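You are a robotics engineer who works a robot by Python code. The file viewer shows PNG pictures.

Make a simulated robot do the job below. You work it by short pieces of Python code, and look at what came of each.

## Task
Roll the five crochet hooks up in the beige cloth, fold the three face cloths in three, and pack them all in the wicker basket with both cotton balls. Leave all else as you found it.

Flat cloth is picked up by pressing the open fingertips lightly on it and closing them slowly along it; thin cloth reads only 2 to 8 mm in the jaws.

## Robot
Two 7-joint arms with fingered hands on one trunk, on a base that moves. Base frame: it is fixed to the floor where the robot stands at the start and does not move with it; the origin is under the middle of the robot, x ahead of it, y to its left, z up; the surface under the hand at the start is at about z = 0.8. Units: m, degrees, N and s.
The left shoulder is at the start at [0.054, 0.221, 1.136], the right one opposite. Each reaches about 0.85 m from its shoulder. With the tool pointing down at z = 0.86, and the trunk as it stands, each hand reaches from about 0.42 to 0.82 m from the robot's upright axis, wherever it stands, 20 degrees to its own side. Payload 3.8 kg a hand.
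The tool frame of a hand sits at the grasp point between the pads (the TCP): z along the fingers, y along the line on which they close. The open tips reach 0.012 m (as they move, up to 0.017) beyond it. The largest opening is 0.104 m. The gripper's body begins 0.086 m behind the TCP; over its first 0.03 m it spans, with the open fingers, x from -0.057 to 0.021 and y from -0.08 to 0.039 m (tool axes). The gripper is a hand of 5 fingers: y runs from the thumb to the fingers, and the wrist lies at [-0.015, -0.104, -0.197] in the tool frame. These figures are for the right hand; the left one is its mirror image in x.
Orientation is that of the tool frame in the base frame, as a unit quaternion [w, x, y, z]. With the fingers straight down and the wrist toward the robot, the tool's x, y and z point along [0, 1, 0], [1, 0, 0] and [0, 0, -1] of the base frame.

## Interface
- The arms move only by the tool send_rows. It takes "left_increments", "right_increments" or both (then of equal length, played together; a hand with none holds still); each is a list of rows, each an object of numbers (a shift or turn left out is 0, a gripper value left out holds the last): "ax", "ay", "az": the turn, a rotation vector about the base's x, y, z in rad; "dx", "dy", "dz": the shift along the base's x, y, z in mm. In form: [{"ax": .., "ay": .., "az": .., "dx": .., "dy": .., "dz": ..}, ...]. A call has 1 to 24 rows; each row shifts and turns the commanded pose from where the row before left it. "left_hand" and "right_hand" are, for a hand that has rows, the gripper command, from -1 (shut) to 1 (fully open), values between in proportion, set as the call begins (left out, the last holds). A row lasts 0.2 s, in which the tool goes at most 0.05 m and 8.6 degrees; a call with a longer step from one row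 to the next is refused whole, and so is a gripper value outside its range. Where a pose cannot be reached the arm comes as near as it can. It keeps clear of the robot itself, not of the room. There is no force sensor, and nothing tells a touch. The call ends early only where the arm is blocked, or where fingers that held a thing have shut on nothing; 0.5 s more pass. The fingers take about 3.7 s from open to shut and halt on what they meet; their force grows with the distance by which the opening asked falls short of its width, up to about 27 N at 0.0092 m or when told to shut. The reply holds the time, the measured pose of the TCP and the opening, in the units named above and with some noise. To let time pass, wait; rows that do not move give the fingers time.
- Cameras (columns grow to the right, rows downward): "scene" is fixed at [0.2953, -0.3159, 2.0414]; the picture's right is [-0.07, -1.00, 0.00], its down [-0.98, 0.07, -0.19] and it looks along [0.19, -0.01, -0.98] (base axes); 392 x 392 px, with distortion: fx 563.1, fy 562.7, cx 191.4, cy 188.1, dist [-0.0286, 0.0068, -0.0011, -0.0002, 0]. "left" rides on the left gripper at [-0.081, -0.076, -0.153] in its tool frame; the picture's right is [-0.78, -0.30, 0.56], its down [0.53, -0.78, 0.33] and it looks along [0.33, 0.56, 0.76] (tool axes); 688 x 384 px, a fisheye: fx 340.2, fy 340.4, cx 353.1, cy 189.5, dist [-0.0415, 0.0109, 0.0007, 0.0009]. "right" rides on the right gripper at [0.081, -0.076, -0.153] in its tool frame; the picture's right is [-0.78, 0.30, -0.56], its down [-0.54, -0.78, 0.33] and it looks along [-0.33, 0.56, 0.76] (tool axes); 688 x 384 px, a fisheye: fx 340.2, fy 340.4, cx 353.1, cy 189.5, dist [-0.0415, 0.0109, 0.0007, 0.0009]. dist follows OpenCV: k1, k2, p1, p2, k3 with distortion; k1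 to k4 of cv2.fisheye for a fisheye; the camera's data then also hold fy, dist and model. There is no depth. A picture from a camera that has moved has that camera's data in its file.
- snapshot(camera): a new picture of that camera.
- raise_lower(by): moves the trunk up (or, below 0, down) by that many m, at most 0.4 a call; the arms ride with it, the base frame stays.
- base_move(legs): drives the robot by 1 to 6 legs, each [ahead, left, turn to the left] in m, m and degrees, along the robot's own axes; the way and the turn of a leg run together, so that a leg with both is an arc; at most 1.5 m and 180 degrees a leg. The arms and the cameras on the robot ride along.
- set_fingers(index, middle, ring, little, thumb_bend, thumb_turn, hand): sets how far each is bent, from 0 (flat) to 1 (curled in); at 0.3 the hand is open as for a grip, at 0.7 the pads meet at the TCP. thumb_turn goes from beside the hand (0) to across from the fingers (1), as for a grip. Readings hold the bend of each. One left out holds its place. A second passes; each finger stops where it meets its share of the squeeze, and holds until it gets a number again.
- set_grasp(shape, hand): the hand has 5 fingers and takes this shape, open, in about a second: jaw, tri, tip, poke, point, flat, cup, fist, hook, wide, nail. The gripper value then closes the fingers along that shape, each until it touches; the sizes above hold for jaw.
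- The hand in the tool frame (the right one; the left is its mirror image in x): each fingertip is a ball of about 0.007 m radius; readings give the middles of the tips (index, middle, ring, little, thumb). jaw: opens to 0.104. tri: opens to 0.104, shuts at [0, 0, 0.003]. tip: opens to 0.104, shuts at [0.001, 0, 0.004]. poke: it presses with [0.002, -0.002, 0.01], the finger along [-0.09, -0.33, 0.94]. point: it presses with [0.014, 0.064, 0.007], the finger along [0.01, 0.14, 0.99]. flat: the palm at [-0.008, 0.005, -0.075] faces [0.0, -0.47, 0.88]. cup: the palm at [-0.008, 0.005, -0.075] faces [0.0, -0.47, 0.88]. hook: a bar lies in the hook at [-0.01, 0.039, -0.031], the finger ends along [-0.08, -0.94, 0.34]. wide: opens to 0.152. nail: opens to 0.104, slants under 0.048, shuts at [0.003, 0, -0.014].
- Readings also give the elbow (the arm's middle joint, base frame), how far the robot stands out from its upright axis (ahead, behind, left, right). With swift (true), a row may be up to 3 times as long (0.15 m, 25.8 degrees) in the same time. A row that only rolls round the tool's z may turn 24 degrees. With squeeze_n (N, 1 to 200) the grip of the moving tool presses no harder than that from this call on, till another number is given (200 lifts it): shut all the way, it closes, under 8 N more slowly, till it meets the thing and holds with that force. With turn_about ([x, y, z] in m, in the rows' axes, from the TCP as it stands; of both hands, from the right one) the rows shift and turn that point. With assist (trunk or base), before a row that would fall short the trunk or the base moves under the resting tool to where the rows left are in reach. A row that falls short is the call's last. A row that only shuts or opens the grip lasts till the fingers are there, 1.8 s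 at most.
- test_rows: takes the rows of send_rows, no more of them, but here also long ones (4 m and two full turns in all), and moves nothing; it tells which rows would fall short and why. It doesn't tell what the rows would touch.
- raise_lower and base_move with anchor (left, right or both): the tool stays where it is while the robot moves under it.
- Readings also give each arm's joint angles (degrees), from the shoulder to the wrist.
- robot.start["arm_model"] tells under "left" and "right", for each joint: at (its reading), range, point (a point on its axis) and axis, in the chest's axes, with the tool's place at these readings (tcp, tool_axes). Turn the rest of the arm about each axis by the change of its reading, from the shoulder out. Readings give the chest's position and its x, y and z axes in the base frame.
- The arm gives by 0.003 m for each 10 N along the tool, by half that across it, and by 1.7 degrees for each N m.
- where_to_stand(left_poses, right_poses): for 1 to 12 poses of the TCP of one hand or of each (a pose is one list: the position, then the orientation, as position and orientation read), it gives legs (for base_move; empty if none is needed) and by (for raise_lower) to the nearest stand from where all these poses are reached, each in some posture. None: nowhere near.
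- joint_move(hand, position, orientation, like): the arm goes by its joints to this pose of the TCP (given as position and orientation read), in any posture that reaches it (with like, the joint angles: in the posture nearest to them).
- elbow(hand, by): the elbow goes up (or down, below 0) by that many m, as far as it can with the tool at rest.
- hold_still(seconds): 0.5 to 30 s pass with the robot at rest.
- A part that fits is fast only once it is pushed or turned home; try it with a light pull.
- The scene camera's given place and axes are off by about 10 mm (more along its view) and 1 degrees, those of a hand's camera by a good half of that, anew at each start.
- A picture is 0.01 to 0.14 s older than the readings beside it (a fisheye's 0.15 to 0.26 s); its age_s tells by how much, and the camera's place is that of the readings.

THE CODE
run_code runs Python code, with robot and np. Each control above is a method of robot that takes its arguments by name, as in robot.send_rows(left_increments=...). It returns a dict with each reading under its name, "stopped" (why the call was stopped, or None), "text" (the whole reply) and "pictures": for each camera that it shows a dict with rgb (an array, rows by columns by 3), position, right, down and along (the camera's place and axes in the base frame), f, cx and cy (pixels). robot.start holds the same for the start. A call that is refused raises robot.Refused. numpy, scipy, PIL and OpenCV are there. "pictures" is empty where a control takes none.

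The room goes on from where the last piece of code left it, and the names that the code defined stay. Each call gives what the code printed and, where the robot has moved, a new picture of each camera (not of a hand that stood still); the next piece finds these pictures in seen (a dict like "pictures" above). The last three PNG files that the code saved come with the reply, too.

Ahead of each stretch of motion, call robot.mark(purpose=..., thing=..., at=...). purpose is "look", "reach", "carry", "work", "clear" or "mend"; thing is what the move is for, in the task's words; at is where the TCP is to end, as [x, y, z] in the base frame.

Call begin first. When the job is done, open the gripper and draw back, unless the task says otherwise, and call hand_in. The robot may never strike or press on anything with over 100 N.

Request:
begin()

```text
The code runs in /workdir/runs/start0.
time_s: 0.0
left_position: [0.4991, -0.0336, 0.9605]
left_orientation: [0.001, 0.707, 0.708, 0.0]
left_gripper_width: 0.1037
left_shape: jaw
left_bend: [0.3, 0.3, 0.3, 0.3, 0.3, 0.97]
left_fingertips: [[-0.006, 0.058, 0.0023], [0.0105, 0.0591, 0.0038], [0.0272, 0.0594, -0.0002], [0.0435, 0.0575, -0.0191], [0.001, -0.0582, 0.0019]]
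left_joint angles: [86.2, 20.4, -74.3, 107.2, 44.6, -97.7, 77.0]
left_elbow: [0.332, 0.2958, 1.0831]
right_position: [0.3606, -0.4091, 0.9609]
right_orientation: [-0.003, 0.709, 0.705, -0.002]
right_gripper_width: 0.1037
right_shape: jaw
right_bend: [0.3, 0.3, 0.3, 0.3, 0.3, 0.97]
right_fingertips: [[0.0047, 0.058, 0.0027], [-0.0113, 0.0591, 0.0035], [-0.0281, 0.0595, -0.0004], [-0.0431, 0.0573, -0.0186], [0.0, -0.0592, 0.0018]]
right_joint angles: [39.1, 137.4, -47.7, 136.2, 103.7, -22.7, 17.6]
right_elbow: [-0.03, -0.4349, 1.3191]
trunk travel left (down, up): [-0.215, 0.241]
robot x, y, heading: [0.001, 0.0004, 0.2]
stands out: [0.57, 0.32, 0.36, 0.5]
chest position: [0.0145, -0.0001, 1.1422]
chest axes: [[0.9883, 0.0, -0.1526], [0.0, 1.0, 0.0001], [0.1526, -0.0001, 0.9883]]
at 0 s; pictures: scene, right, left
```

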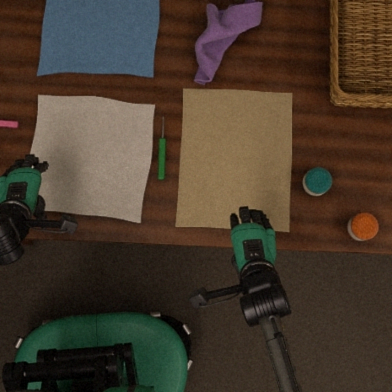

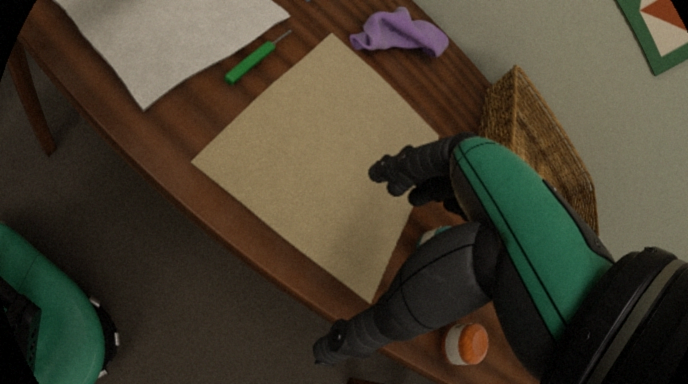

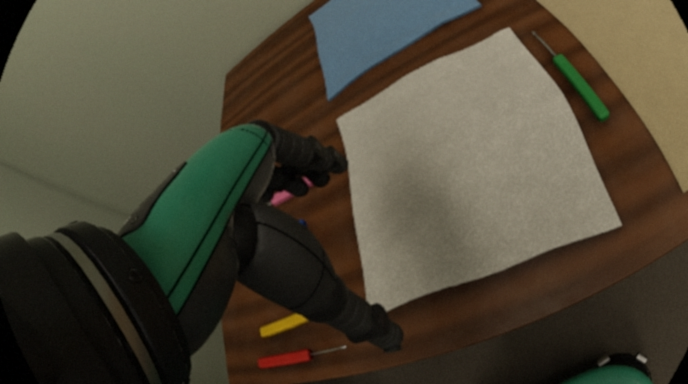

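```python
import numpy as np, cv2
from PIL import Image
S=robot.start
print(S.keys())
for k,v in S['pictures'].items():
    print(k,{a:(b if a!='rgb' else b.shape) for a,b in v.items()})
print(S['arm_model'])
def save(p,name,s=3,crop=None):
    im=p['rgb']
    if crop: im=im[crop[1]:crop[3],crop[0]:crop[2]]
    im=cv2.resize(im,None,fx=s,fy=s,interpolation=cv2.INTER_CUBIC)
    Image.fromarray(im).save(name)
save(S['pictures']['scene'],'s.png',3)
save(S['pictures']['left'],'l.png',2)
save(S['pictures']['right'],'r.png',2)
print([m for m in dir(robot) if not m.startswith('_')])
```

```text
dict_keys(['stopped', 'text', 'time_s', 'left_position', 'left_orientation', 'left_gripper_width', 'left_shape', 'left_bend', 'left_fingertips', 'left_joint angles', 'left_elbow', 'right_position', 'right_orientation', 'right_gripper_width', 'right_shape', 'right_bend', 'right_fingertips', 'right_joint angles', 'right_elbow', 'trunk travel left (down, up)', 'robot x, y, heading', 'stands out', 'chest position', 'chest axes', 'pictures', 'arm_model'])
scene {'position': array([ 0.2953, -0.3159,  2.0414]), 'right': array([-0.0683, -0.9977,  0.    ]), 'down': array([-0.9803,  0.0671, -0.1856]), 'along': array([ 0.1852, -0.0127, -0.9826]), 'f': 563.1, 'cx': 191.4, 'cy': 188.1, 'fy': 562.7, 'dist': array([-0.0286,  0.0068, -0.0011, -0.0002,  0.    ]), 'model': 'radial', 'age_s': 0.068, 'rgb': (392, 392, 3)}
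right {'position': array([ 0.2859, -0.3278,  1.1137]), 'right': array([ 0.2963, -0.7766,  0.5559]), 'down': array([-0.7816, -0.5317, -0.3262]), 'along': array([ 0.5488, -0.3379, -0.7646]), 'f': 340.2, 'cx': 353.1, 'cy': 189.5, 'fy': 340.4, 'dist': array([-0.0415,  0.0109,  0.0007,  0.0009]), 'model': 'fisheye', 'age_s': 0.184, 'rgb': (384, 688, 3)}
left {'position': array([ 0.4238, -0.1138,  1.1137]), 'right': array([-0.2932, -0.7786, -0.5548]), 'down': array([-0.7775,  0.5319, -0.3355]), 'along': array([ 0.5563,  0.333 , -0.7614]), 'f': 340.2, 'cx': 353.1, 'cy': 189.5, 'fy': 340.4, 'dist': array([-0.0415,  0.0109,  0.0007,  0.0009]), 'model': 'fisheye', 'age_s': 0.225, 'rgb': (384, 688, 3)}
{'left': {'at': [86.2, 20.44, -74.31, 107.19, 44.56, -97.65, 77.01], 'range': [[-66.0, 170.0], [-23.0, 147.0], [-147.0, 147.0], [2.0, 144.0], [-164.0, 164.0], [-115.0, 115.0], [-172.0, 172.0]], 'point': [[0.0397, 0.1522, 0.0002], [0.0397, 0.2212, 0.0002], [0.1217, 0.2518, -0.0052], [0.3232, 0.2965, -0.0106], [0.3592, 0.1972, 0.0166], [0.3728, -0.018, 0.0735], [0.4123, -0.018, 0.0351]], 'axis': [[0.0, -1.0, 0.0001], [0.0661, 0.0001, 0.9978], [-0.935, -0.3492, 0.062], [0.0306, -0.2534, -0.9669], [-0.0613, 0.965, -0.2549], [-0.6782, -0.2276, -0.6987], [-0.7176, 0.0004, 0.6964]], 'slides': [False, False, False, False, False, False, False], 'tcp': [0.5064, -0.0332, -0.1053], 'tool_axes': [[-0.0017, 1.0, -0.0023], [0.9881, 0.0021, 0.154], [0.154, -0.002, -0.9881]]}, 'right': {'at': [39.12, 137.41, -47.66, 136.22, 103.74, -22.67, 17.6], 'range': [[-66.0, 170.0], [-23.0, 147.0], [-147.0, 147.0], [2.0, 144.0], [-164.0, 164.0], [-115.0, 115.0], [-172.0, 172.0]], 'point': [[0.0397, -0.152, 0.0002], [0.0397, -0.221, 0.0002], [-0.001, -0.2803, 0.0503], [-0.0711, -0.4347, 0.1681], [0.0333, -0.4484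, 0.14], [0.2375, -0.4234, 0.0538], [0.2766, -0.4236, 0.0151]], 'axis': [[0.0, -1.0, 0.0001], [-0.7757, 0.0, -0.6311], [-0.4646, -0.6767, 0.5712], [0.2858, 0.4959, 0.82], [0.9154, 0.112, -0.3868], [0.2076, -0.9543, 0.2151], [0.7117, -0.0035, -0.7025]], 'slides': [False, False, False, False, False, False, False], 'tcp': [0.3696, -0.4091, -0.1262], 'tool_axes': [[0.005, 1.0, 0.0001], [0.9893, -0.005, 0.1456], [0.1456, -0.0006, -0.9893]]}}
['Refused', 'start']
at 0 s; pictures: s.png, l.png, r.png
```

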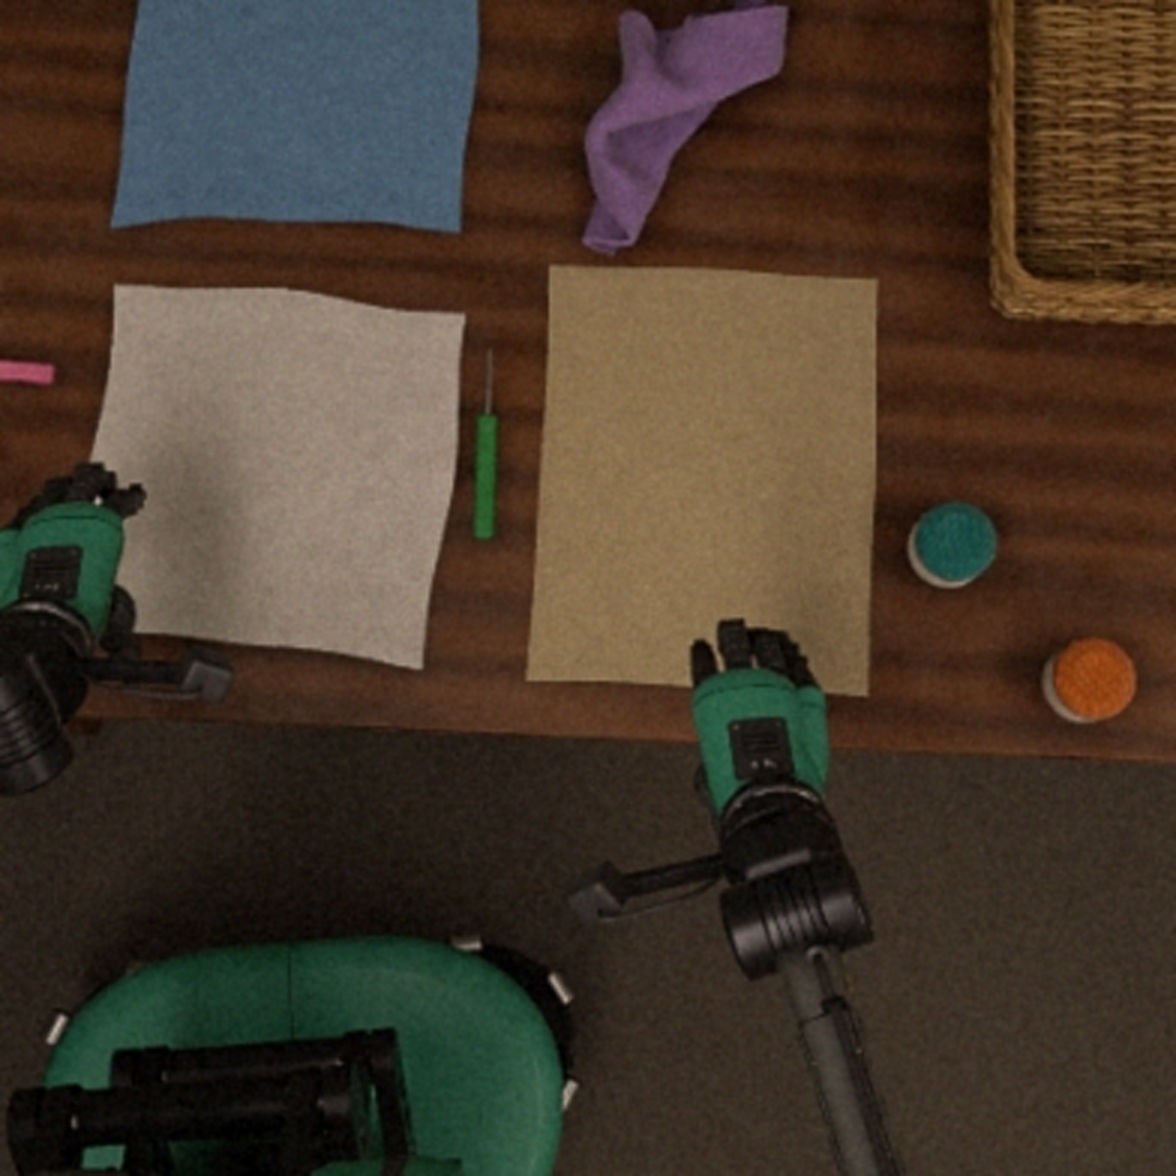

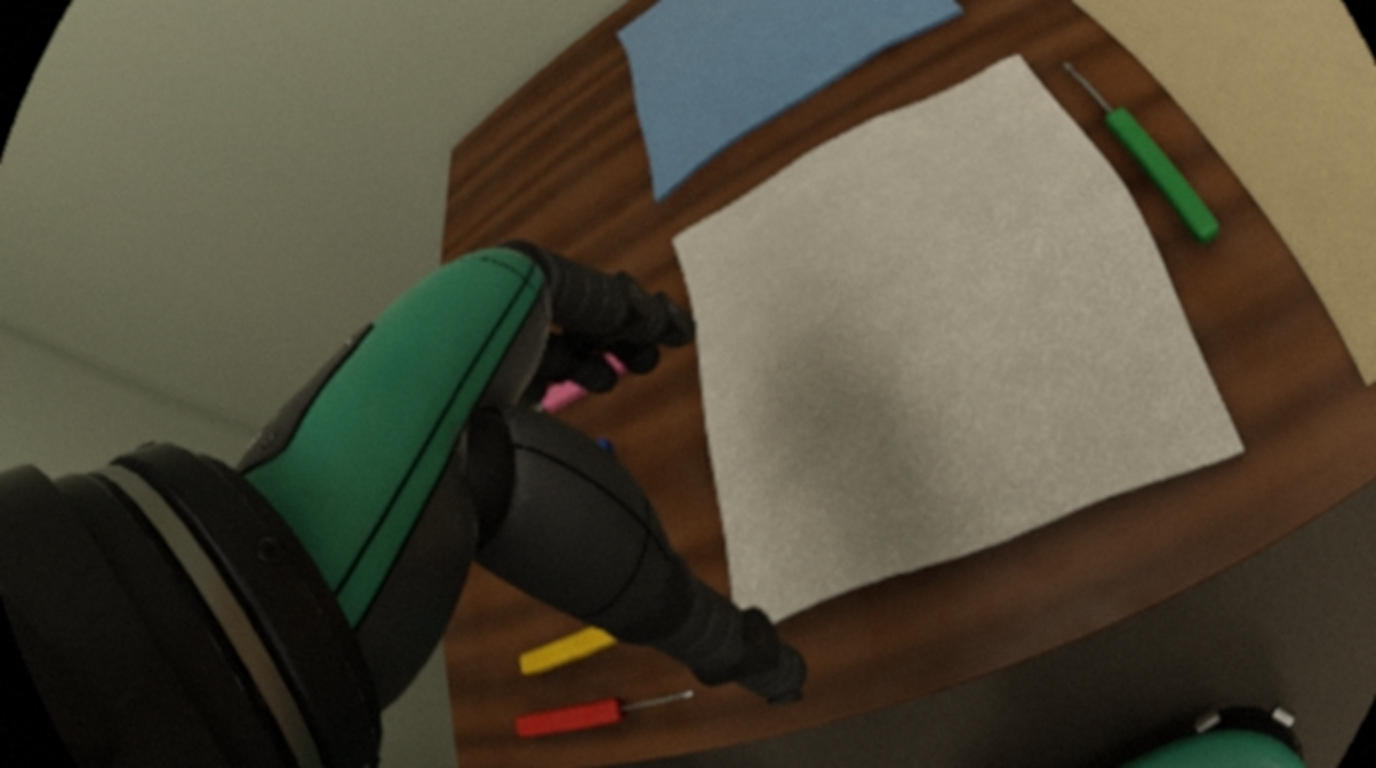

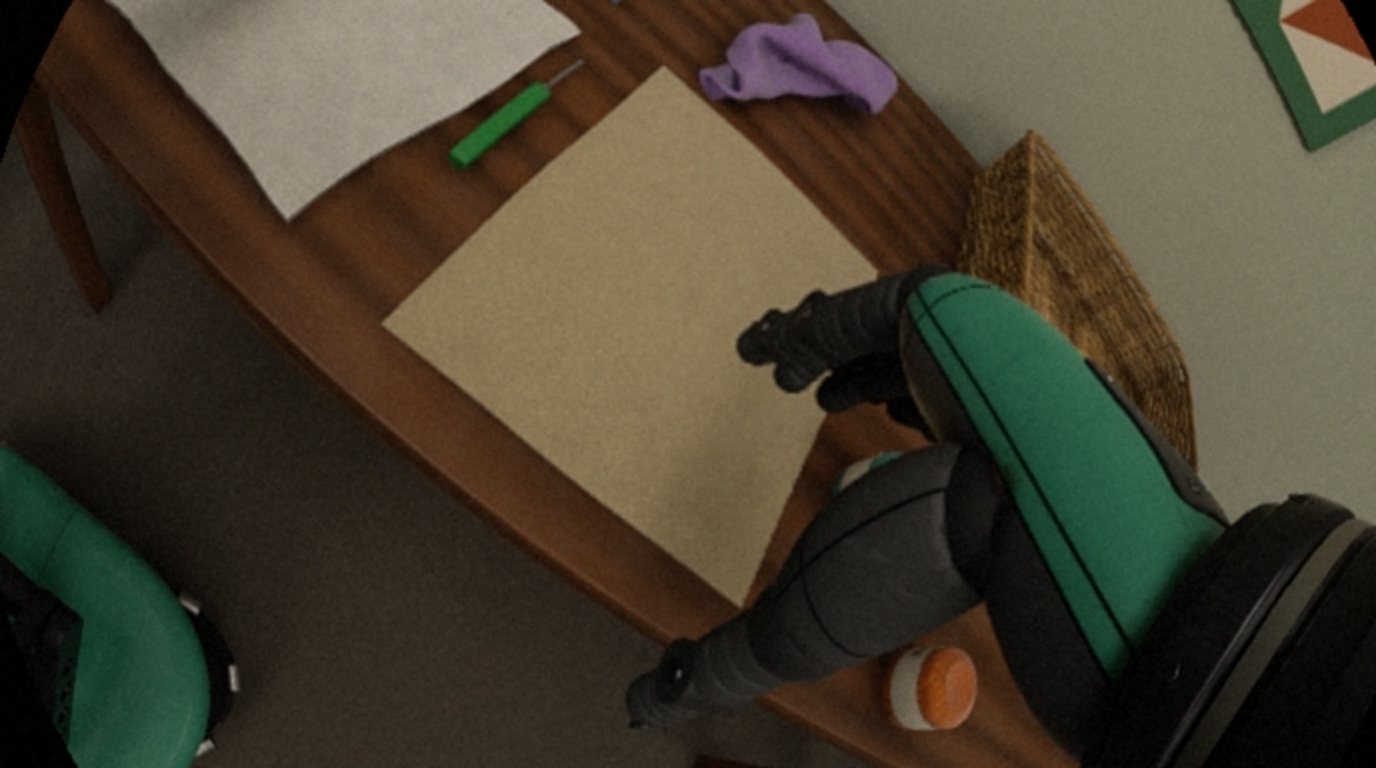

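```python
from scipy.spatial.transform import Rotation as Rot
def camR(p): return np.array([p['right'],p['down'],p['along']])
def project(p,P):
    P=np.atleast_2d(np.asarray(P,float))
    c=(P-p['position'])@camR(p).T
    d=p['dist']
    if p['model']=='fisheye':
        r=np.hypot(c[:,0],c[:,1]); th=np.arctan2(r,c[:,2])
        td=th*(1+d[0]*th**2+d[1]*th**4+d[2]*th**6+d[3]*th**8)
        s=td/np.maximum(r,1e-9)
        u=p['f']*c[:,0]*s+p['cx']; v=p['fy']*c[:,1]*s+p['cy']
        u=np.where(th>1.45,-1e4,u)
    else:
        x=c[:,0]/c[:,2]; y=c[:,1]/c[:,2]; r2=x*x+y*y
        k=1+d[0]*r2+d[1]*r2**2+d[4]*r2**3
        xd=x*k+2*d[2]*x*y+d[3]*(r2+2*x*x); yd=y*k+d[2]*(r2+2*y*y)+2*d[3]*x*y
        u=p['f']*xd+p['cx']; v=p['fy']*yd+p['cy']
    return np.stack([u,v],1)
def ray(p,uv):
    uv=np.array(uv,float).reshape(-1,1,2)
    K=np.array([[p['f'],0,p['cx']],[0,p['fy'],p['cy']],[0,0,1]])
    if p['model']=='fisheye':
        xd=(uv[:,0,0]-p['cx'])/p['f']; yd=(uv[:,0,1]-p['cy'])/p['fy']; td=np.hypot(xd,yd); th=td.copy(); d=p['dist']
        for i in range(20):
            f=th*(1+d[0]*th**2+d[1]*th**4+d[2]*th**6+d[3]*th**8)-td
            th-=f/(1+3*d[0]*th**2+5*d[1]*th**4+7*d[2]*th**6+9*d[3]*th**8)
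        c=np.stack([np.sin(th)*xd/np.maximum(td,1e-9),np.sin(th)*yd/np.maximum(td,1e-9),np.cos(th)],1)
    else:
        n=cv2.undistortPoints(uv,K,np.array(p['dist']))[:,0]
        c=np.c_[n,np.ones(len(n))]; c/=np.linalg.norm(c,axis=1)[:,None]
    return c@camR(p)
def onplane(p,uv,z=0.8):
    d=ray(p,uv); t=(z-p['position'][2])/d[:,2]
    return p['position']+d*t[:,None]
def tri(obs):
    A=np.zeros((3,3)); b=np.zeros(3)
    for p,uv in obs:
        d=ray(p,uv)[0]; M=np.eye(3)-np.outer(d,d); A+=M; b+=M@p['position']
    X=np.linalg.solve(A,b)
    return X,[float(np.linalg.norm(np.cross(X-p['position'],ray(p,uv)[0]))) for p,uv in obs]
def ortho(p,xr=(0.3,1.05),yr=(-0.9,0.45),z=0.8,res=0.001,name=None,grid=0.05,gain=1.3):
    xs=np.arange(xr[1],xr[0],-res); ys=np.arange(yr[1],yr[0],-res)
    X,Y=np.meshgrid(xs,ys,indexing='ij')
    uv=project(p,np.c_[X.ravel(),Y.ravel(),np.full(X.size,z)]).astype(np.float32)
    im=cv2.remap(p['rgb'],uv[:,0].reshape(X.shape),uv[:,1].reshape(X.shape),cv2.INTER_CUBIC)
    im=np.clip(im*gain,0,255).astype(np.uint8)
    if grid:
        ov=im.copy()
        for x in np.arange(np.ceil(xr[0]/grid)*grid,xr[1],grid):
            r=int(round((xr[1]-x)/res)); cv2.line(ov,(0,r),(im.shape[1],r),(255,255,255),1)
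        for y in np.arange(np.ceil(yr[0]/grid)*grid,yr[1],grid):
            c=int(round((yr[1]-y)/res)); cv2.line(ov,(c,0),(c,im.shape[0]),(255,255,255),1)
        im=cv2.addWeighted(im,0.75,ov,0.25,0)
        for x in np.arange(np.ceil(xr[0]/grid)*grid,xr[1],grid):
            r=int(round((xr[1]-x)/res)); cv2.putText(im,'%.2f'%x,(2,r-2),cv2.FONT_HERSHEY_SIMPLEX,0.4,(255,255,0),1)
        for y in np.arange(np.ceil(yr[0]/grid)*grid,yr[1],grid):
            c=int(round((yr[1]-y)/res)); cv2.putText(im,'%.2f'%y,(c-16,12),cv2.FONT_HERSHEY_SIMPLEX,0.36,(0,255,255),1)
    if name: Image.fromarray(im).save(name)
    return im
P0=S['pictures']
ortho(P0['scene'],name='s.png');ortho(P0['left'],name='l.png');ortho(P0['right'],name='r.png')
sc,L,R=P0['scene'],P0['left'],P0['right']
def q(a,s): return ((a[0]+.5)/s-.5,(a[1]+.5)/s-.5)
print('white near right',tri([(sc,q((423,668),3)),(L,q((1243,451),2)),(R,q((288,220),2))]))
print('white far right',tri([(sc,q((465,314),3)),(L,q((1020,55),2)),(R,q((581,33),2))]))
print('white near right',tri([(L,q((1243,451),2)),(R,q((288,220),2))]))
print('white far right',tri([(L,q((1020,55),2)),(R,q((581,33),2))]))
print('beige near left',tri([(L,q((1368,385),2)),(R,q((383,324),2))]))
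```

```text
white near right (array([ 0.45848894, -0.21112366,  0.77977501]), [0.004238496607349554, 0.0013122779944455818, 0.0038717256057291646])
white far right (array([ 0.73750531, -0.26382997,  0.78261597]), [0.003835701902609227, 0.003188956596389188, 0.003619751838177284])
white near right (array([ 0.4558227 , -0.2103875 ,  0.78192871]), [0.0017473851318743374, 0.001747243051433434])
white far right (array([ 0.74073362, -0.26630636,  0.77956569]), [0.0025565330628275107, 0.002555447705788997])
beige near left (array([ 0.43975366, -0.29148192,  0.77919927]), [0.002665241962717212, 0.0026651515612683132])
at 0 s; pictures: s.png, l.png, r.png
```

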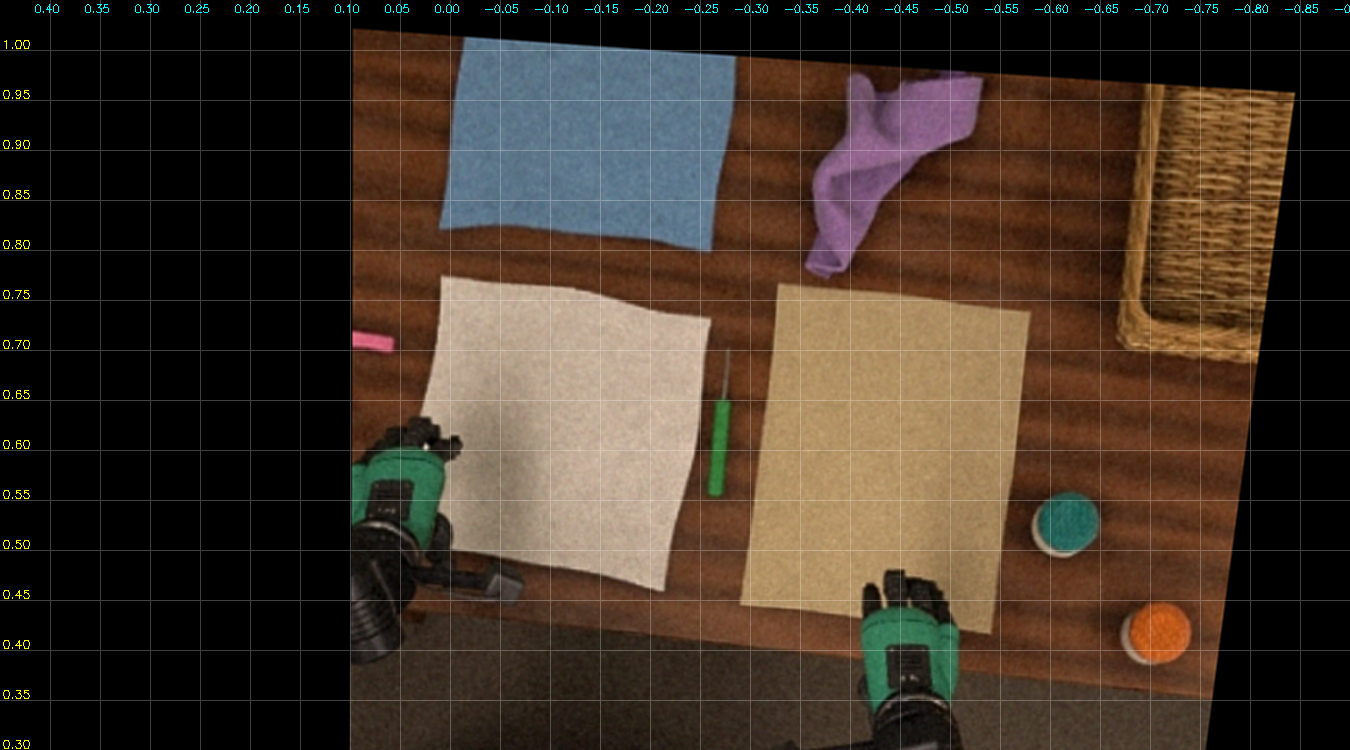

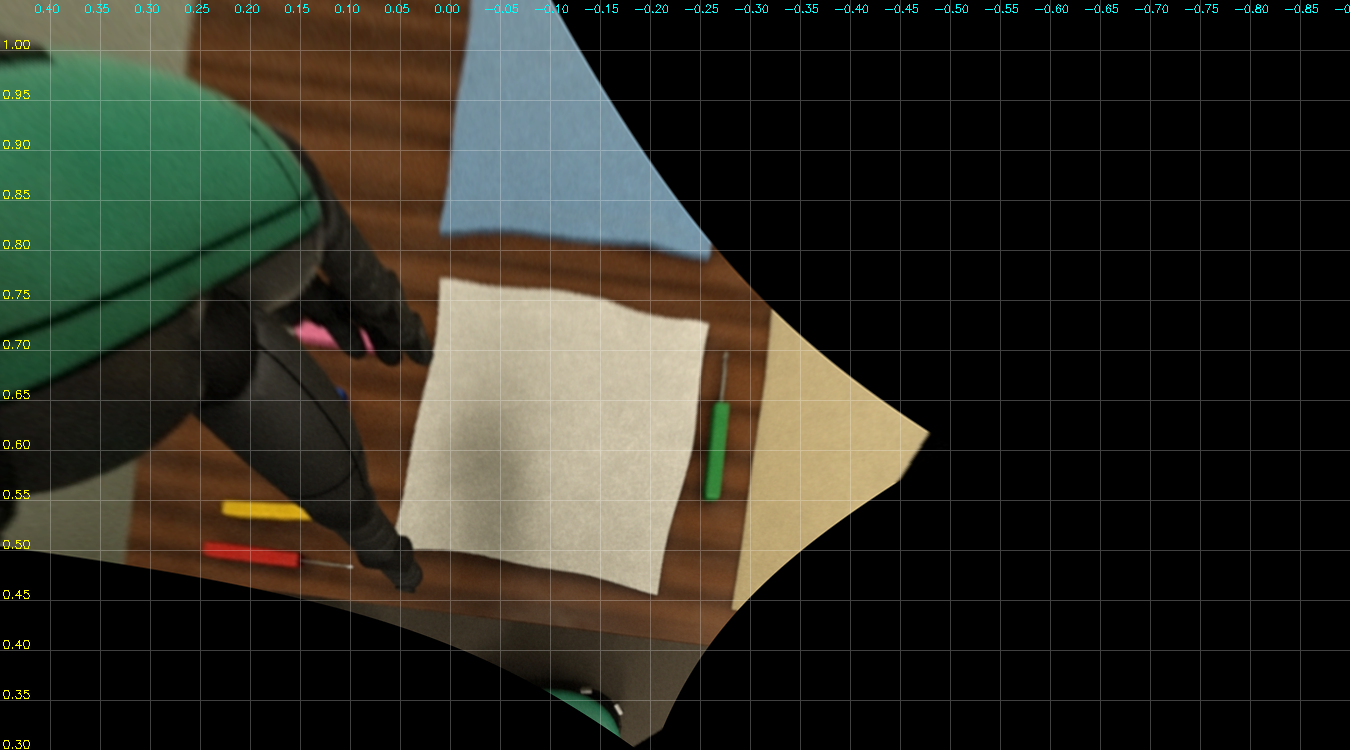

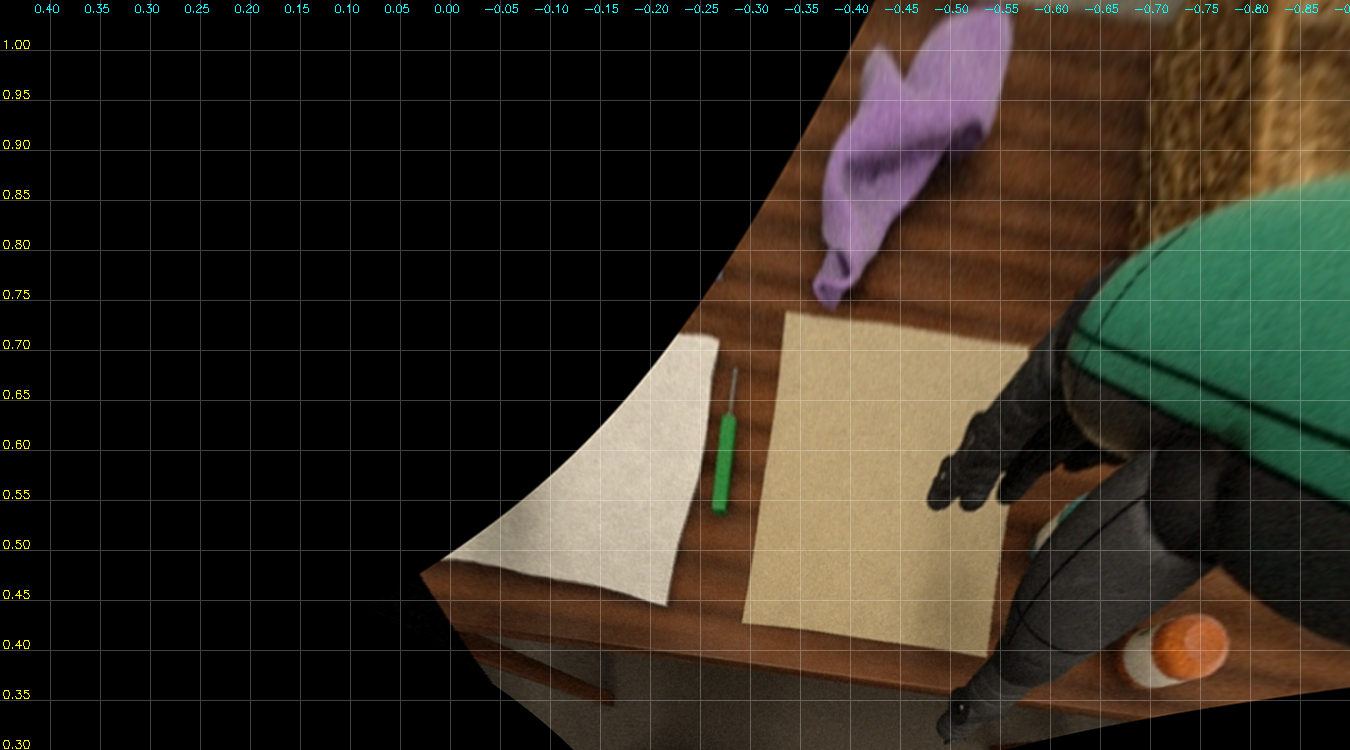

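```python
AM=S['arm_model']
def fk(h,qd,full=False):
    m=AM[h]; Rm=np.eye(3); t=np.zeros(3); pts=[]
    for i in range(7):
        a=np.array(m['axis'][i]); a=a/np.linalg.norm(a); p=np.array(m['point'][i])
        pts.append(Rm@p+t)
        Ri=Rot.from_rotvec(a*np.radians(qd[i]-m['at'][i])).as_matrix()
        t=Rm@(p-Ri@p)+t; Rm=Rm@Ri
    T=Rm@np.array(m['tcp'])+t; Rt=Rm@np.array(m['tool_axes']).T
    return (T,Rt,np.array(pts)) if full else (T,Rt)
def q2R(qw): return Rot.from_quat([qw[1],qw[2],qw[3],qw[0]]).as_matrix()
def R2q(Rm):
    x=Rot.from_matrix(Rm).as_quat(); return [float(x[3]),float(x[0]),float(x[1]),float(x[2])]
Cp=np.array(S['chest position']); CR=np.array(S['chest axes']).T
for h in ('left','right'):
    T,Rt,pts=fk(h,S[h+'_joint angles'],True)
    print(h,Cp+CR@T,np.round(CR@Rt,3)); print(np.round(Cp+pts@CR.T,3))
    T,Rt,pts=fk(h,[0]*7,True); print('zero',np.round(T,3),np.round(Rt,2),np.round(pts,3))
for h in ('left','right'):
    p=P0[h]; Rt=q2R(S[h+'_orientation']); tips=np.array(S[h+'_position'])+np.array(S[h+'_fingertips'])@Rt.T
    uv=project(p,tips); im=cv2.resize(np.clip((p['rgb']/255.)**0.6*255,0,255).astype(np.uint8),None,fx=3,fy=3,interpolation=cv2.INTER_CUBIC)
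    for (u,v),tp in zip(uv,tips):
        r=0.007/np.linalg.norm(tp-p['position'])*340*3
        cv2.circle(im,(int(u*3+1),int(v*3+1)),int(r),(255,0,0),1)
    Image.fromarray(im[300:,600:1500]).save(h[0]+'.png')
```

```text
left [ 0.49853402 -0.03349978  0.96087047] [[-0.001  1.     0.001]
 [ 1.     0.001 -0.002]
 [-0.002  0.001 -1.   ]]
[[ 0.054  0.152  1.136]
 [ 0.054  0.221  1.136]
 [ 0.134  0.252  1.119]
 [ 0.332  0.296  1.082]
 [ 0.372  0.197  1.104]
 [ 0.394 -0.018  1.158]
 [ 0.427 -0.018  1.114]]
zero [ 0.005  0.206 -0.84 ] [[ 0.   0.8 -0.6]
 [ 1.  -0.   0. ]
 [-0.  -0.6 -0.8]] [[ 0.04   0.152  0.   ]
 [ 0.04   0.221  0.   ]
 [ 0.04   0.221 -0.087]
 [ 0.069  0.221 -0.292]
 [ 0.04   0.221 -0.397]
 [ 0.04   0.221 -0.62 ]
 [ 0.04   0.221 -0.675]]
right [ 0.36028793 -0.40949366  0.96071584] [[ 0.005  1.    -0.008]
 [ 1.    -0.005 -0.001]
 [-0.001 -0.008 -1.   ]]
[[ 0.054 -0.152  1.136]
 [ 0.054 -0.221  1.136]
 [ 0.021 -0.28   1.192]
 [-0.03  -0.435  1.319]
 [ 0.069 -0.449  1.275]
 [ 0.257 -0.424  1.159]
 [ 0.29  -0.424  1.115]]
zero [ 0.005 -0.206 -0.84 ] [[-0.   0.8 -0.6]
 [ 1.  -0.  -0. ]
 [-0.  -0.6 -0.8]] [[ 0.04  -0.152  0.   ]
 [ 0.04  -0.221  0.   ]
 [ 0.04  -0.221 -0.087]
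 [ 0.069 -0.221 -0.292]
 [ 0.04  -0.221 -0.397]
 [ 0.04  -0.221 -0.62 ]
 [ 0.04  -0.221 -0.675]]
at 0 s; pictures: l.png, r.png
```

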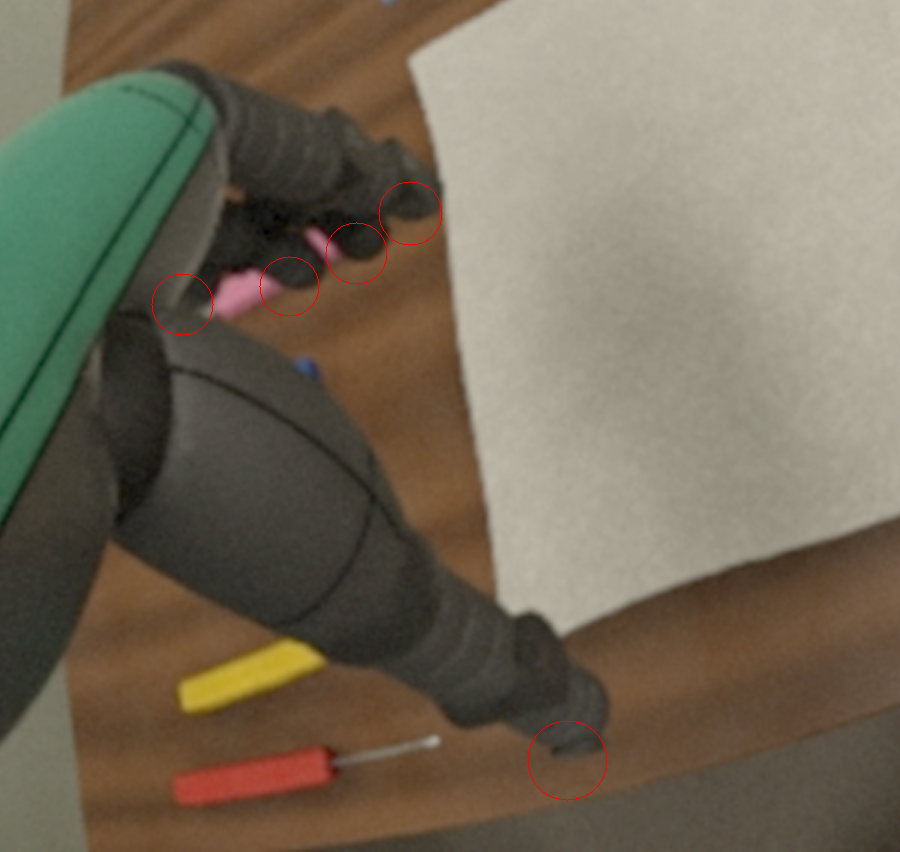

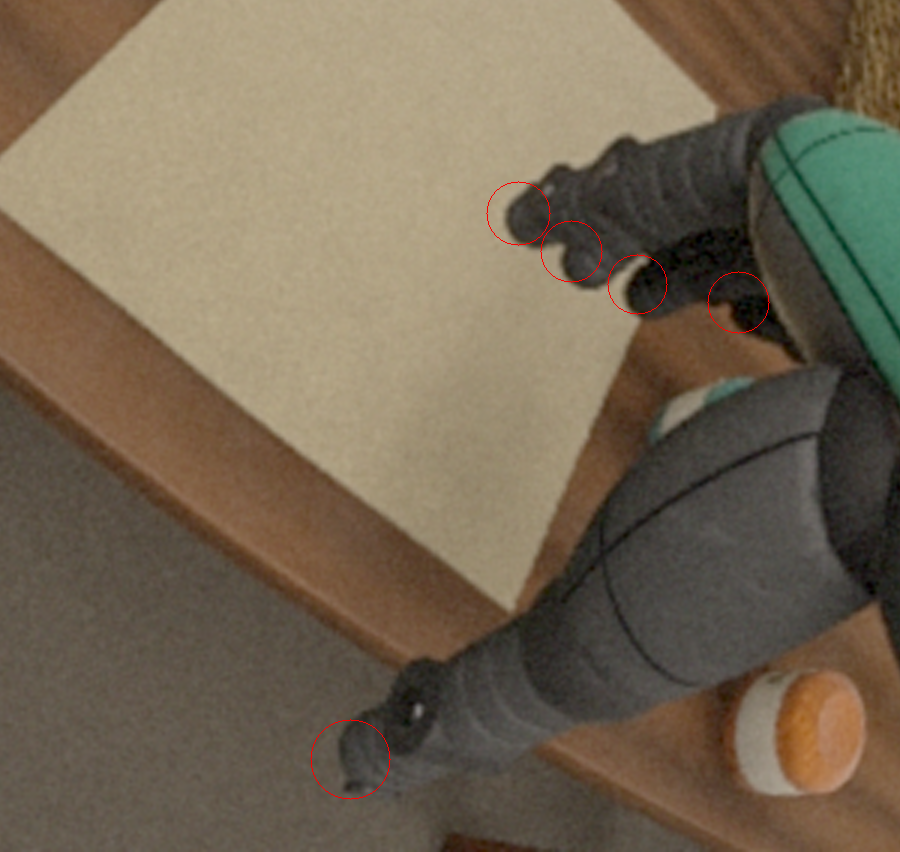

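```python
from scipy.spatial.transform import Slerp
R0=np.array([[0,1,0],[1,0,0],[0,0,-1.]])
def ori(yaw=0,pitch=0,roll=0):
    # pitch about table-y (+: fingers point back), yaw about z, roll about x
    return Rot.from_euler('z',yaw,degrees=True).as_matrix()@Rot.from_euler('y',pitch,degrees=True).as_matrix()@Rot.from_euler('x',roll,degrees=True).as_matrix()@R0
cmd={h:[np.array(S[h+'_position']),q2R(S[h+'_orientation'])] for h in ('left','right')}
last=S; LOG=[]; VIEWS=[('scene',P0['scene'],None),('left',P0['left'],S),('right',P0['right'],S)]
def gv(w): return float(np.clip(2*w/0.104-1,-1,1))
def note(r,hs=('left','right'),show=True):
    global last
    last=r; LOG.append({k:v for k,v in r.items() if k!='pictures'})
    if show:
        for h in hs:
            p=np.array(r[h+'_position']); Rm=q2R(r[h+'_orientation'])
            print(h,'t',r['time_s'],'p',p,'err mm',np.round((p-cmd[h][0])*1000,1),'rot',np.round(np.degrees(Rot.from_matrix(Rm@cmd[h][1].T).as_rotvec()),1),'w',r[h+'_gripper_width'],'q',r[h+'_joint angles'])
        if r['stopped']: print('STOPPED',r['stopped'])
    return r
def sync(hs=('left','right')):
    for h in hs: cmd[h]=[np.array(last[h+'_position']),q2R(last[h+'_orientation'])]
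def rows_from(h,poses,start=None):
    p,Rm=start or cmd[h]; out=[]
    for P,Q in poses:
        d=(np.array(P)-p)*1000; a=Rot.from_matrix(Q@Rm.T).as_rotvec()
        out.append(dict(dx=float(d[0]),dy=float(d[1]),dz=float(d[2]),ax=float(a[0]),ay=float(a[1]),az=float(a[2]))); p,Rm=np.array(P),Q
    return out
def dense(h,wps,smooth=0.0):
    pts=[cmd[h]]+[(np.array(w[0],float),w[1] if w[1] is not None else None) for w in wps]
    P=[];Q=[]
    for p,qq in pts:
        P.append(p);Q.append(qq if qq is not None else Q[-1])
    P=np.array(P); n=len(P); t=np.linspace(0,n-1,(n-1)*60+1)
    PP=np.stack([np.interp(t,np.arange(n),P[:,i]) for i in range(3)],1)
    QQ=Slerp(np.arange(n),Rot.from_matrix(np.array(Q)))(t)
    if smooth>0:
        for k in range(1,n-1):
            a=P[k-1]-P[k]; b=P[k+1]-P[k]; la,lb=np.linalg.norm(a),np.linalg.norm(b)
            if min(la,lb)<1e-4: continue
            fa=min(0.5,smooth/la); fb=min(0.5,smooth/lb); ia=int(round(fa*60)); ib=int(round(fb*60))
            if ia+ib<2: continue
            A=PP[k*60-ia].copy(); B=PP[k*60+ib].copy()
            s=np.r_[np.linspace(0,.5,ia+1),np.linspace(.5,1,ib+1)[1:]][:,None]
            PP[k*60-ia:k*60+ib+1]=(1-s)**2*A+2*s*(1-s)*P[k]+s**2*B
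    return PP,QQ
def plan(W,v=0.04,w=7.5,smooth=0.04,ease=True,nmin=1):
    D={h:dense(h,W[h],smooth) for h in W}
    cost=np.max([np.maximum(np.linalg.norm(np.diff(PP,axis=0),axis=1)/v,np.degrees((QQ[1:]*QQ[:-1].inv()).magnitude())/w) for PP,QQ in D.values()],axis=0)+1e-9
    s=np.r_[0,np.cumsum(cost)]
    n=max(nmin,int(np.ceil(s[-1]-1e-3))); wt=np.ones(n)
    if ease and n>=2:
        n=max(nmin,int(np.ceil(s[-1]+1.0))); wt=np.ones(n); wt[0]=0.55; wt[-1]=0.45
    tt=np.cumsum(wt)/wt.sum()*s[-1]; idx=np.interp(tt,s,np.arange(len(s)))
    out={}
    for h,(PP,QQ) in D.items():
        ar=np.arange(len(PP)); sl=Slerp(ar,QQ)
        out[h]=[(np.array([np.interp(i,ar,PP[:,k]) for k in range(3)]),sl(min(i,ar[-1])).as_matrix()) for i in idx]
    return out
def play(PL,lg=None,rg=None,show=True,**kw):
    n=len(next(iter(PL.values()))); r=None
    k=int(np.ceil(n/24)); m=int(np.ceil(n/k))
    for i in range(0,n,m):
        a=dict(kw)
        for h in PL: a[h+'_increments']=rows_from(h,PL[h][i:i+m])
        if i==0:
            if lg is not None: a['left_hand']=lg
            if rg is not None: a['right_hand']=rg
        r=robot.send_rows(**a)
        for h in PL: cmd[h]=list(PL[h][i:i+m][-1])
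        note(r,tuple(PL),show and (i+m>=n or bool(r['stopped'])))
        if r['stopped']:
            print(r['text'][:600]); break
    return r
def go(L=None,R=None,lg=None,rg=None,v=0.04,w=7.5,smooth=0.04,ease=True,nmin=1,show=True,**kw):
    W={}
    if L is not None: W['left']=L
    if R is not None: W['right']=R
    return play(plan(W,v,w,smooth,ease,nmin),lg,rg,show,**kw)
def test(L=None,R=None,v=0.045,w=8,smooth=0.04):
    W={}
    if L is not None: W['left']=L
    if R is not None: W['right']=R
    PL=plan(W,v,w,smooth,False)
    a={}
    for h in PL:
        pl=PL[h]
        if len(pl)>24: pl=[pl[int(round(i))] for i in np.linspace(0,len(pl)-1,24)]
        a[h+'_increments']=rows_from(h,pl)
    r=robot.test_rows(**a); print(r['text'][:900]); return r
def snap(c,n=1,keep=True):
    ims=[]
    for i in range(n):
        r=robot.snapshot(camera=c); p=r['pictures'][c]; ims.append(p['rgb'].astype(float))
    p=dict(p); p['rgb']=np.clip(np.mean(ims,0)+.5,0,255).astype(np.uint8)
    if keep: VIEWS.append((c,p,{k:v for k,v in last.items() if k!='pictures'}))
    return p
robot.mark(purpose='reach',thing='red crochet hook',at=[0.495,0.195,0.93])
r=go(L=[([0.495,0.195,0.93],ori(-6))],lg=gv(0.045))
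print(r['text']); print(r['pictures'].keys())
pl=snap('left',3); save(pl,'l.png',2); ortho(pl,xr=(0.4,1.15),yr=(-0.35,0.4),z=0.79,name='o.png')
```

```text
left t 1.9 p [0.4947 0.1956 0.9298] err mm [-0.3  0.6 -0.2] rot [-0.  -0.3  0.1] w 0.0454 q [75.0, 66.5, -66.1, 125.6, 54.2, -73.5, 53.5]
time_s: 1.9
left_position: [0.4947, 0.1956, 0.9298]
left_orientation: [0.002, 0.743, 0.67, 0.002]
left_gripper_width: 0.0454
left_shape: jaw
left_bend: [0.53, 0.53, 0.53, 0.52, 0.52, 1.0]
left_fingertips: [[-0.0062, 0.0296, 0.0049], [0.0115, 0.0288, 0.0037], [0.0268, 0.0296, 0.0001], [0.042, 0.0332, -0.0119], [0.0003, -0.0299, 0.0027]]
left_joint angles: [75.0, 66.5, -66.1, 125.6, 54.2, -73.5, 53.5]
left_elbow: [0.1879, 0.478, 1.0912]
right_position: [0.3608, -0.4091, 0.9605]
right_orientation: [-0.003, 0.709, 0.705, -0.002]
right_gripper_width: 0.1037
right_shape: jaw
right_bend: [0.3, 0.3, 0.3, 0.3, 0.3, 0.97]
right_fingertips: [[0.0047, 0.058, 0.0027], [-0.0113, 0.0591, 0.0035], [-0.0281, 0.0595, -0.0004], [-0.0431, 0.0573, -0.0186], [0.0, -0.0592, 0.0018]]
right_joint angles: [38.9, 137.3, -47.7, 136.2, 103.6, -22.6, 17.7]
right_elbow: [-0.03, -0.4349, 1.3191]
left joints allow a turn about the tool's z of: [210.0, -120.0]
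trunk travel left (down, up): [-0.215, 0.241]
robot x, y, heading: [0.001, 0.0004, 0.2]
stands out: [0.56, 0.32, 0.55, 0.5]
chest position: [0.0144, -0.0001, 1.1425]
chest axes: [[0.9883, 0.0, -0.1523], [0.0, 1.0, 0.0001], [0.1523, -0.0001, 0.9883]]
dict_keys([])
at 2 s; pictures: scene, left, l.png, o.png
```

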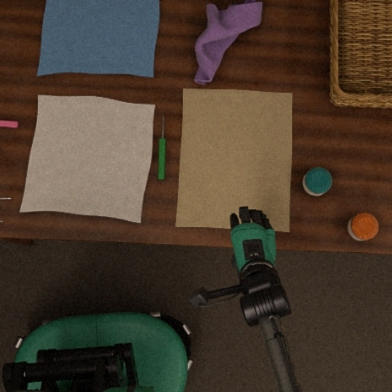

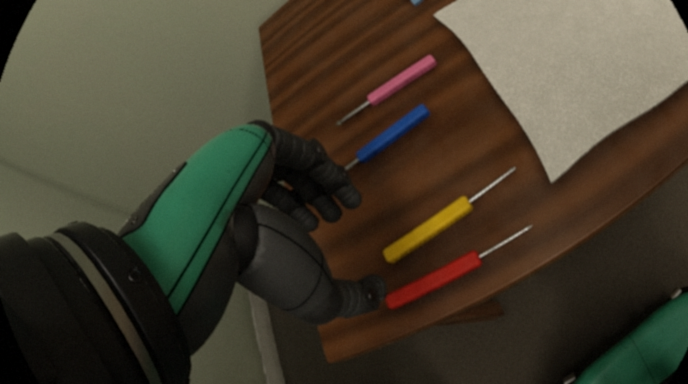

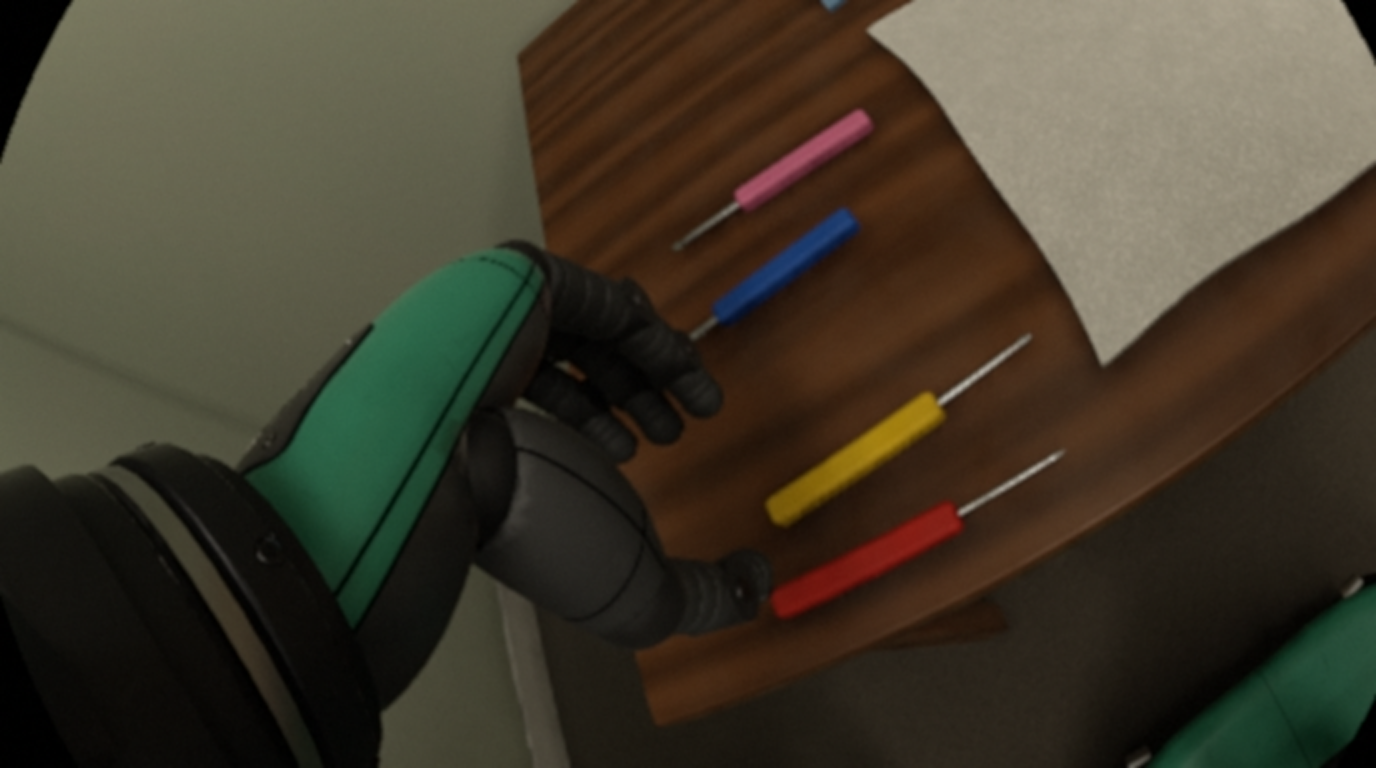

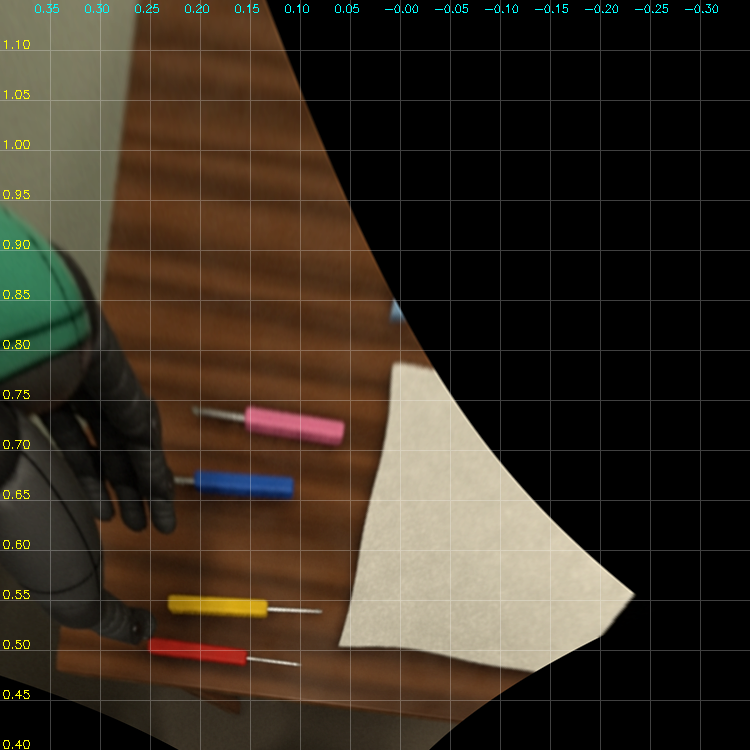

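```python
L1=pl; sc1=snap('scene',6)
def zoom(p,c,half=60,s=8,name=None,gam=0.7):
    x0,y0=int(c[0]-half),int(c[1]-half)
    M=np.array([[s,0,-x0*s],[0,s,-y0*s]],float)
    im=cv2.warpAffine(p['rgb'],M,(2*half*s,2*half*s),flags=cv2.INTER_CUBIC)
    im=np.clip((im/255.)**gam*255,0,255).astype(np.uint8)
    for t in range(0,2*half):
        if (x0+t)%10==0: cv2.line(im,(t*s,0),(t*s,8),(255,255,0),1); cv2.putText(im,str(x0+t),(t*s-12,22),0,0.4,(255,255,0),1)
        if (y0+t)%10==0: cv2.line(im,(0,t*s),(8,t*s),(255,255,0),1); cv2.putText(im,str(y0+t),(10,t*s+4),0,0.4,(255,255,0),1)
    if name: Image.fromarray(im).save(name)
    return im
zoom(L1,(460,235),90,6,'a.png'); zoom(L1,(390,90),90,6,'b.png')
def corner(p,uv,win=5):
    g=cv2.GaussianBlur(p['rgb'][:,:,2].astype(np.float32)+p['rgb'][:,:,1],(0,0),0.7)
    c=np.array([[uv]],np.float32); cv2.cornerSubPix(g,c,(win,win),(-1,-1),(3,50,0.01)); return c[0,0].astype(float)
for nm,a,b in [('white far left',(336.5,120),(433.5,15)),('red tip',(346,347),(531.5,226.5)),('red shaft root',(311,355),(480,257))]:
    print(nm,tri([(P0['left'],a),(L1,b)]))
print(corner(P0['left'],(336.5,120)),corner(L1,(433.5,15)),tri([(P0['left'],corner(P0['left'],(336.5,120))),(L1,corner(L1,(433.5,15)))]))
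print('table far-left corner',tri([(P0['left'],(226,74.5)),(L1,(259,29))]))
```

```text
white far left (array([0.77307335, 0.01063031, 0.79804218]), [0.0008592452137209379, 0.0008596227093540462])
red tip (array([0.48320037, 0.10079474, 0.79521545]), [7.582638044120801e-05, 8.525457230103772e-05])
red shaft root (array([0.48938071, 0.1525089 , 0.79587183]), [0.00017780940109275254, 0.00018207255875499982])
[335.61361694 119.35109711] [432.66604614  14.8156805 ] (array([0.77443542, 0.0112176 , 0.79847222]), [0.0005743724578489859, 0.0005749366004158243])
table far-left corner (array([1.21096215, 0.25677659, 0.78416335]), [0.0006975871362092168, 0.0006966218201293378])
at 2 s; pictures: a.png, b.png
```

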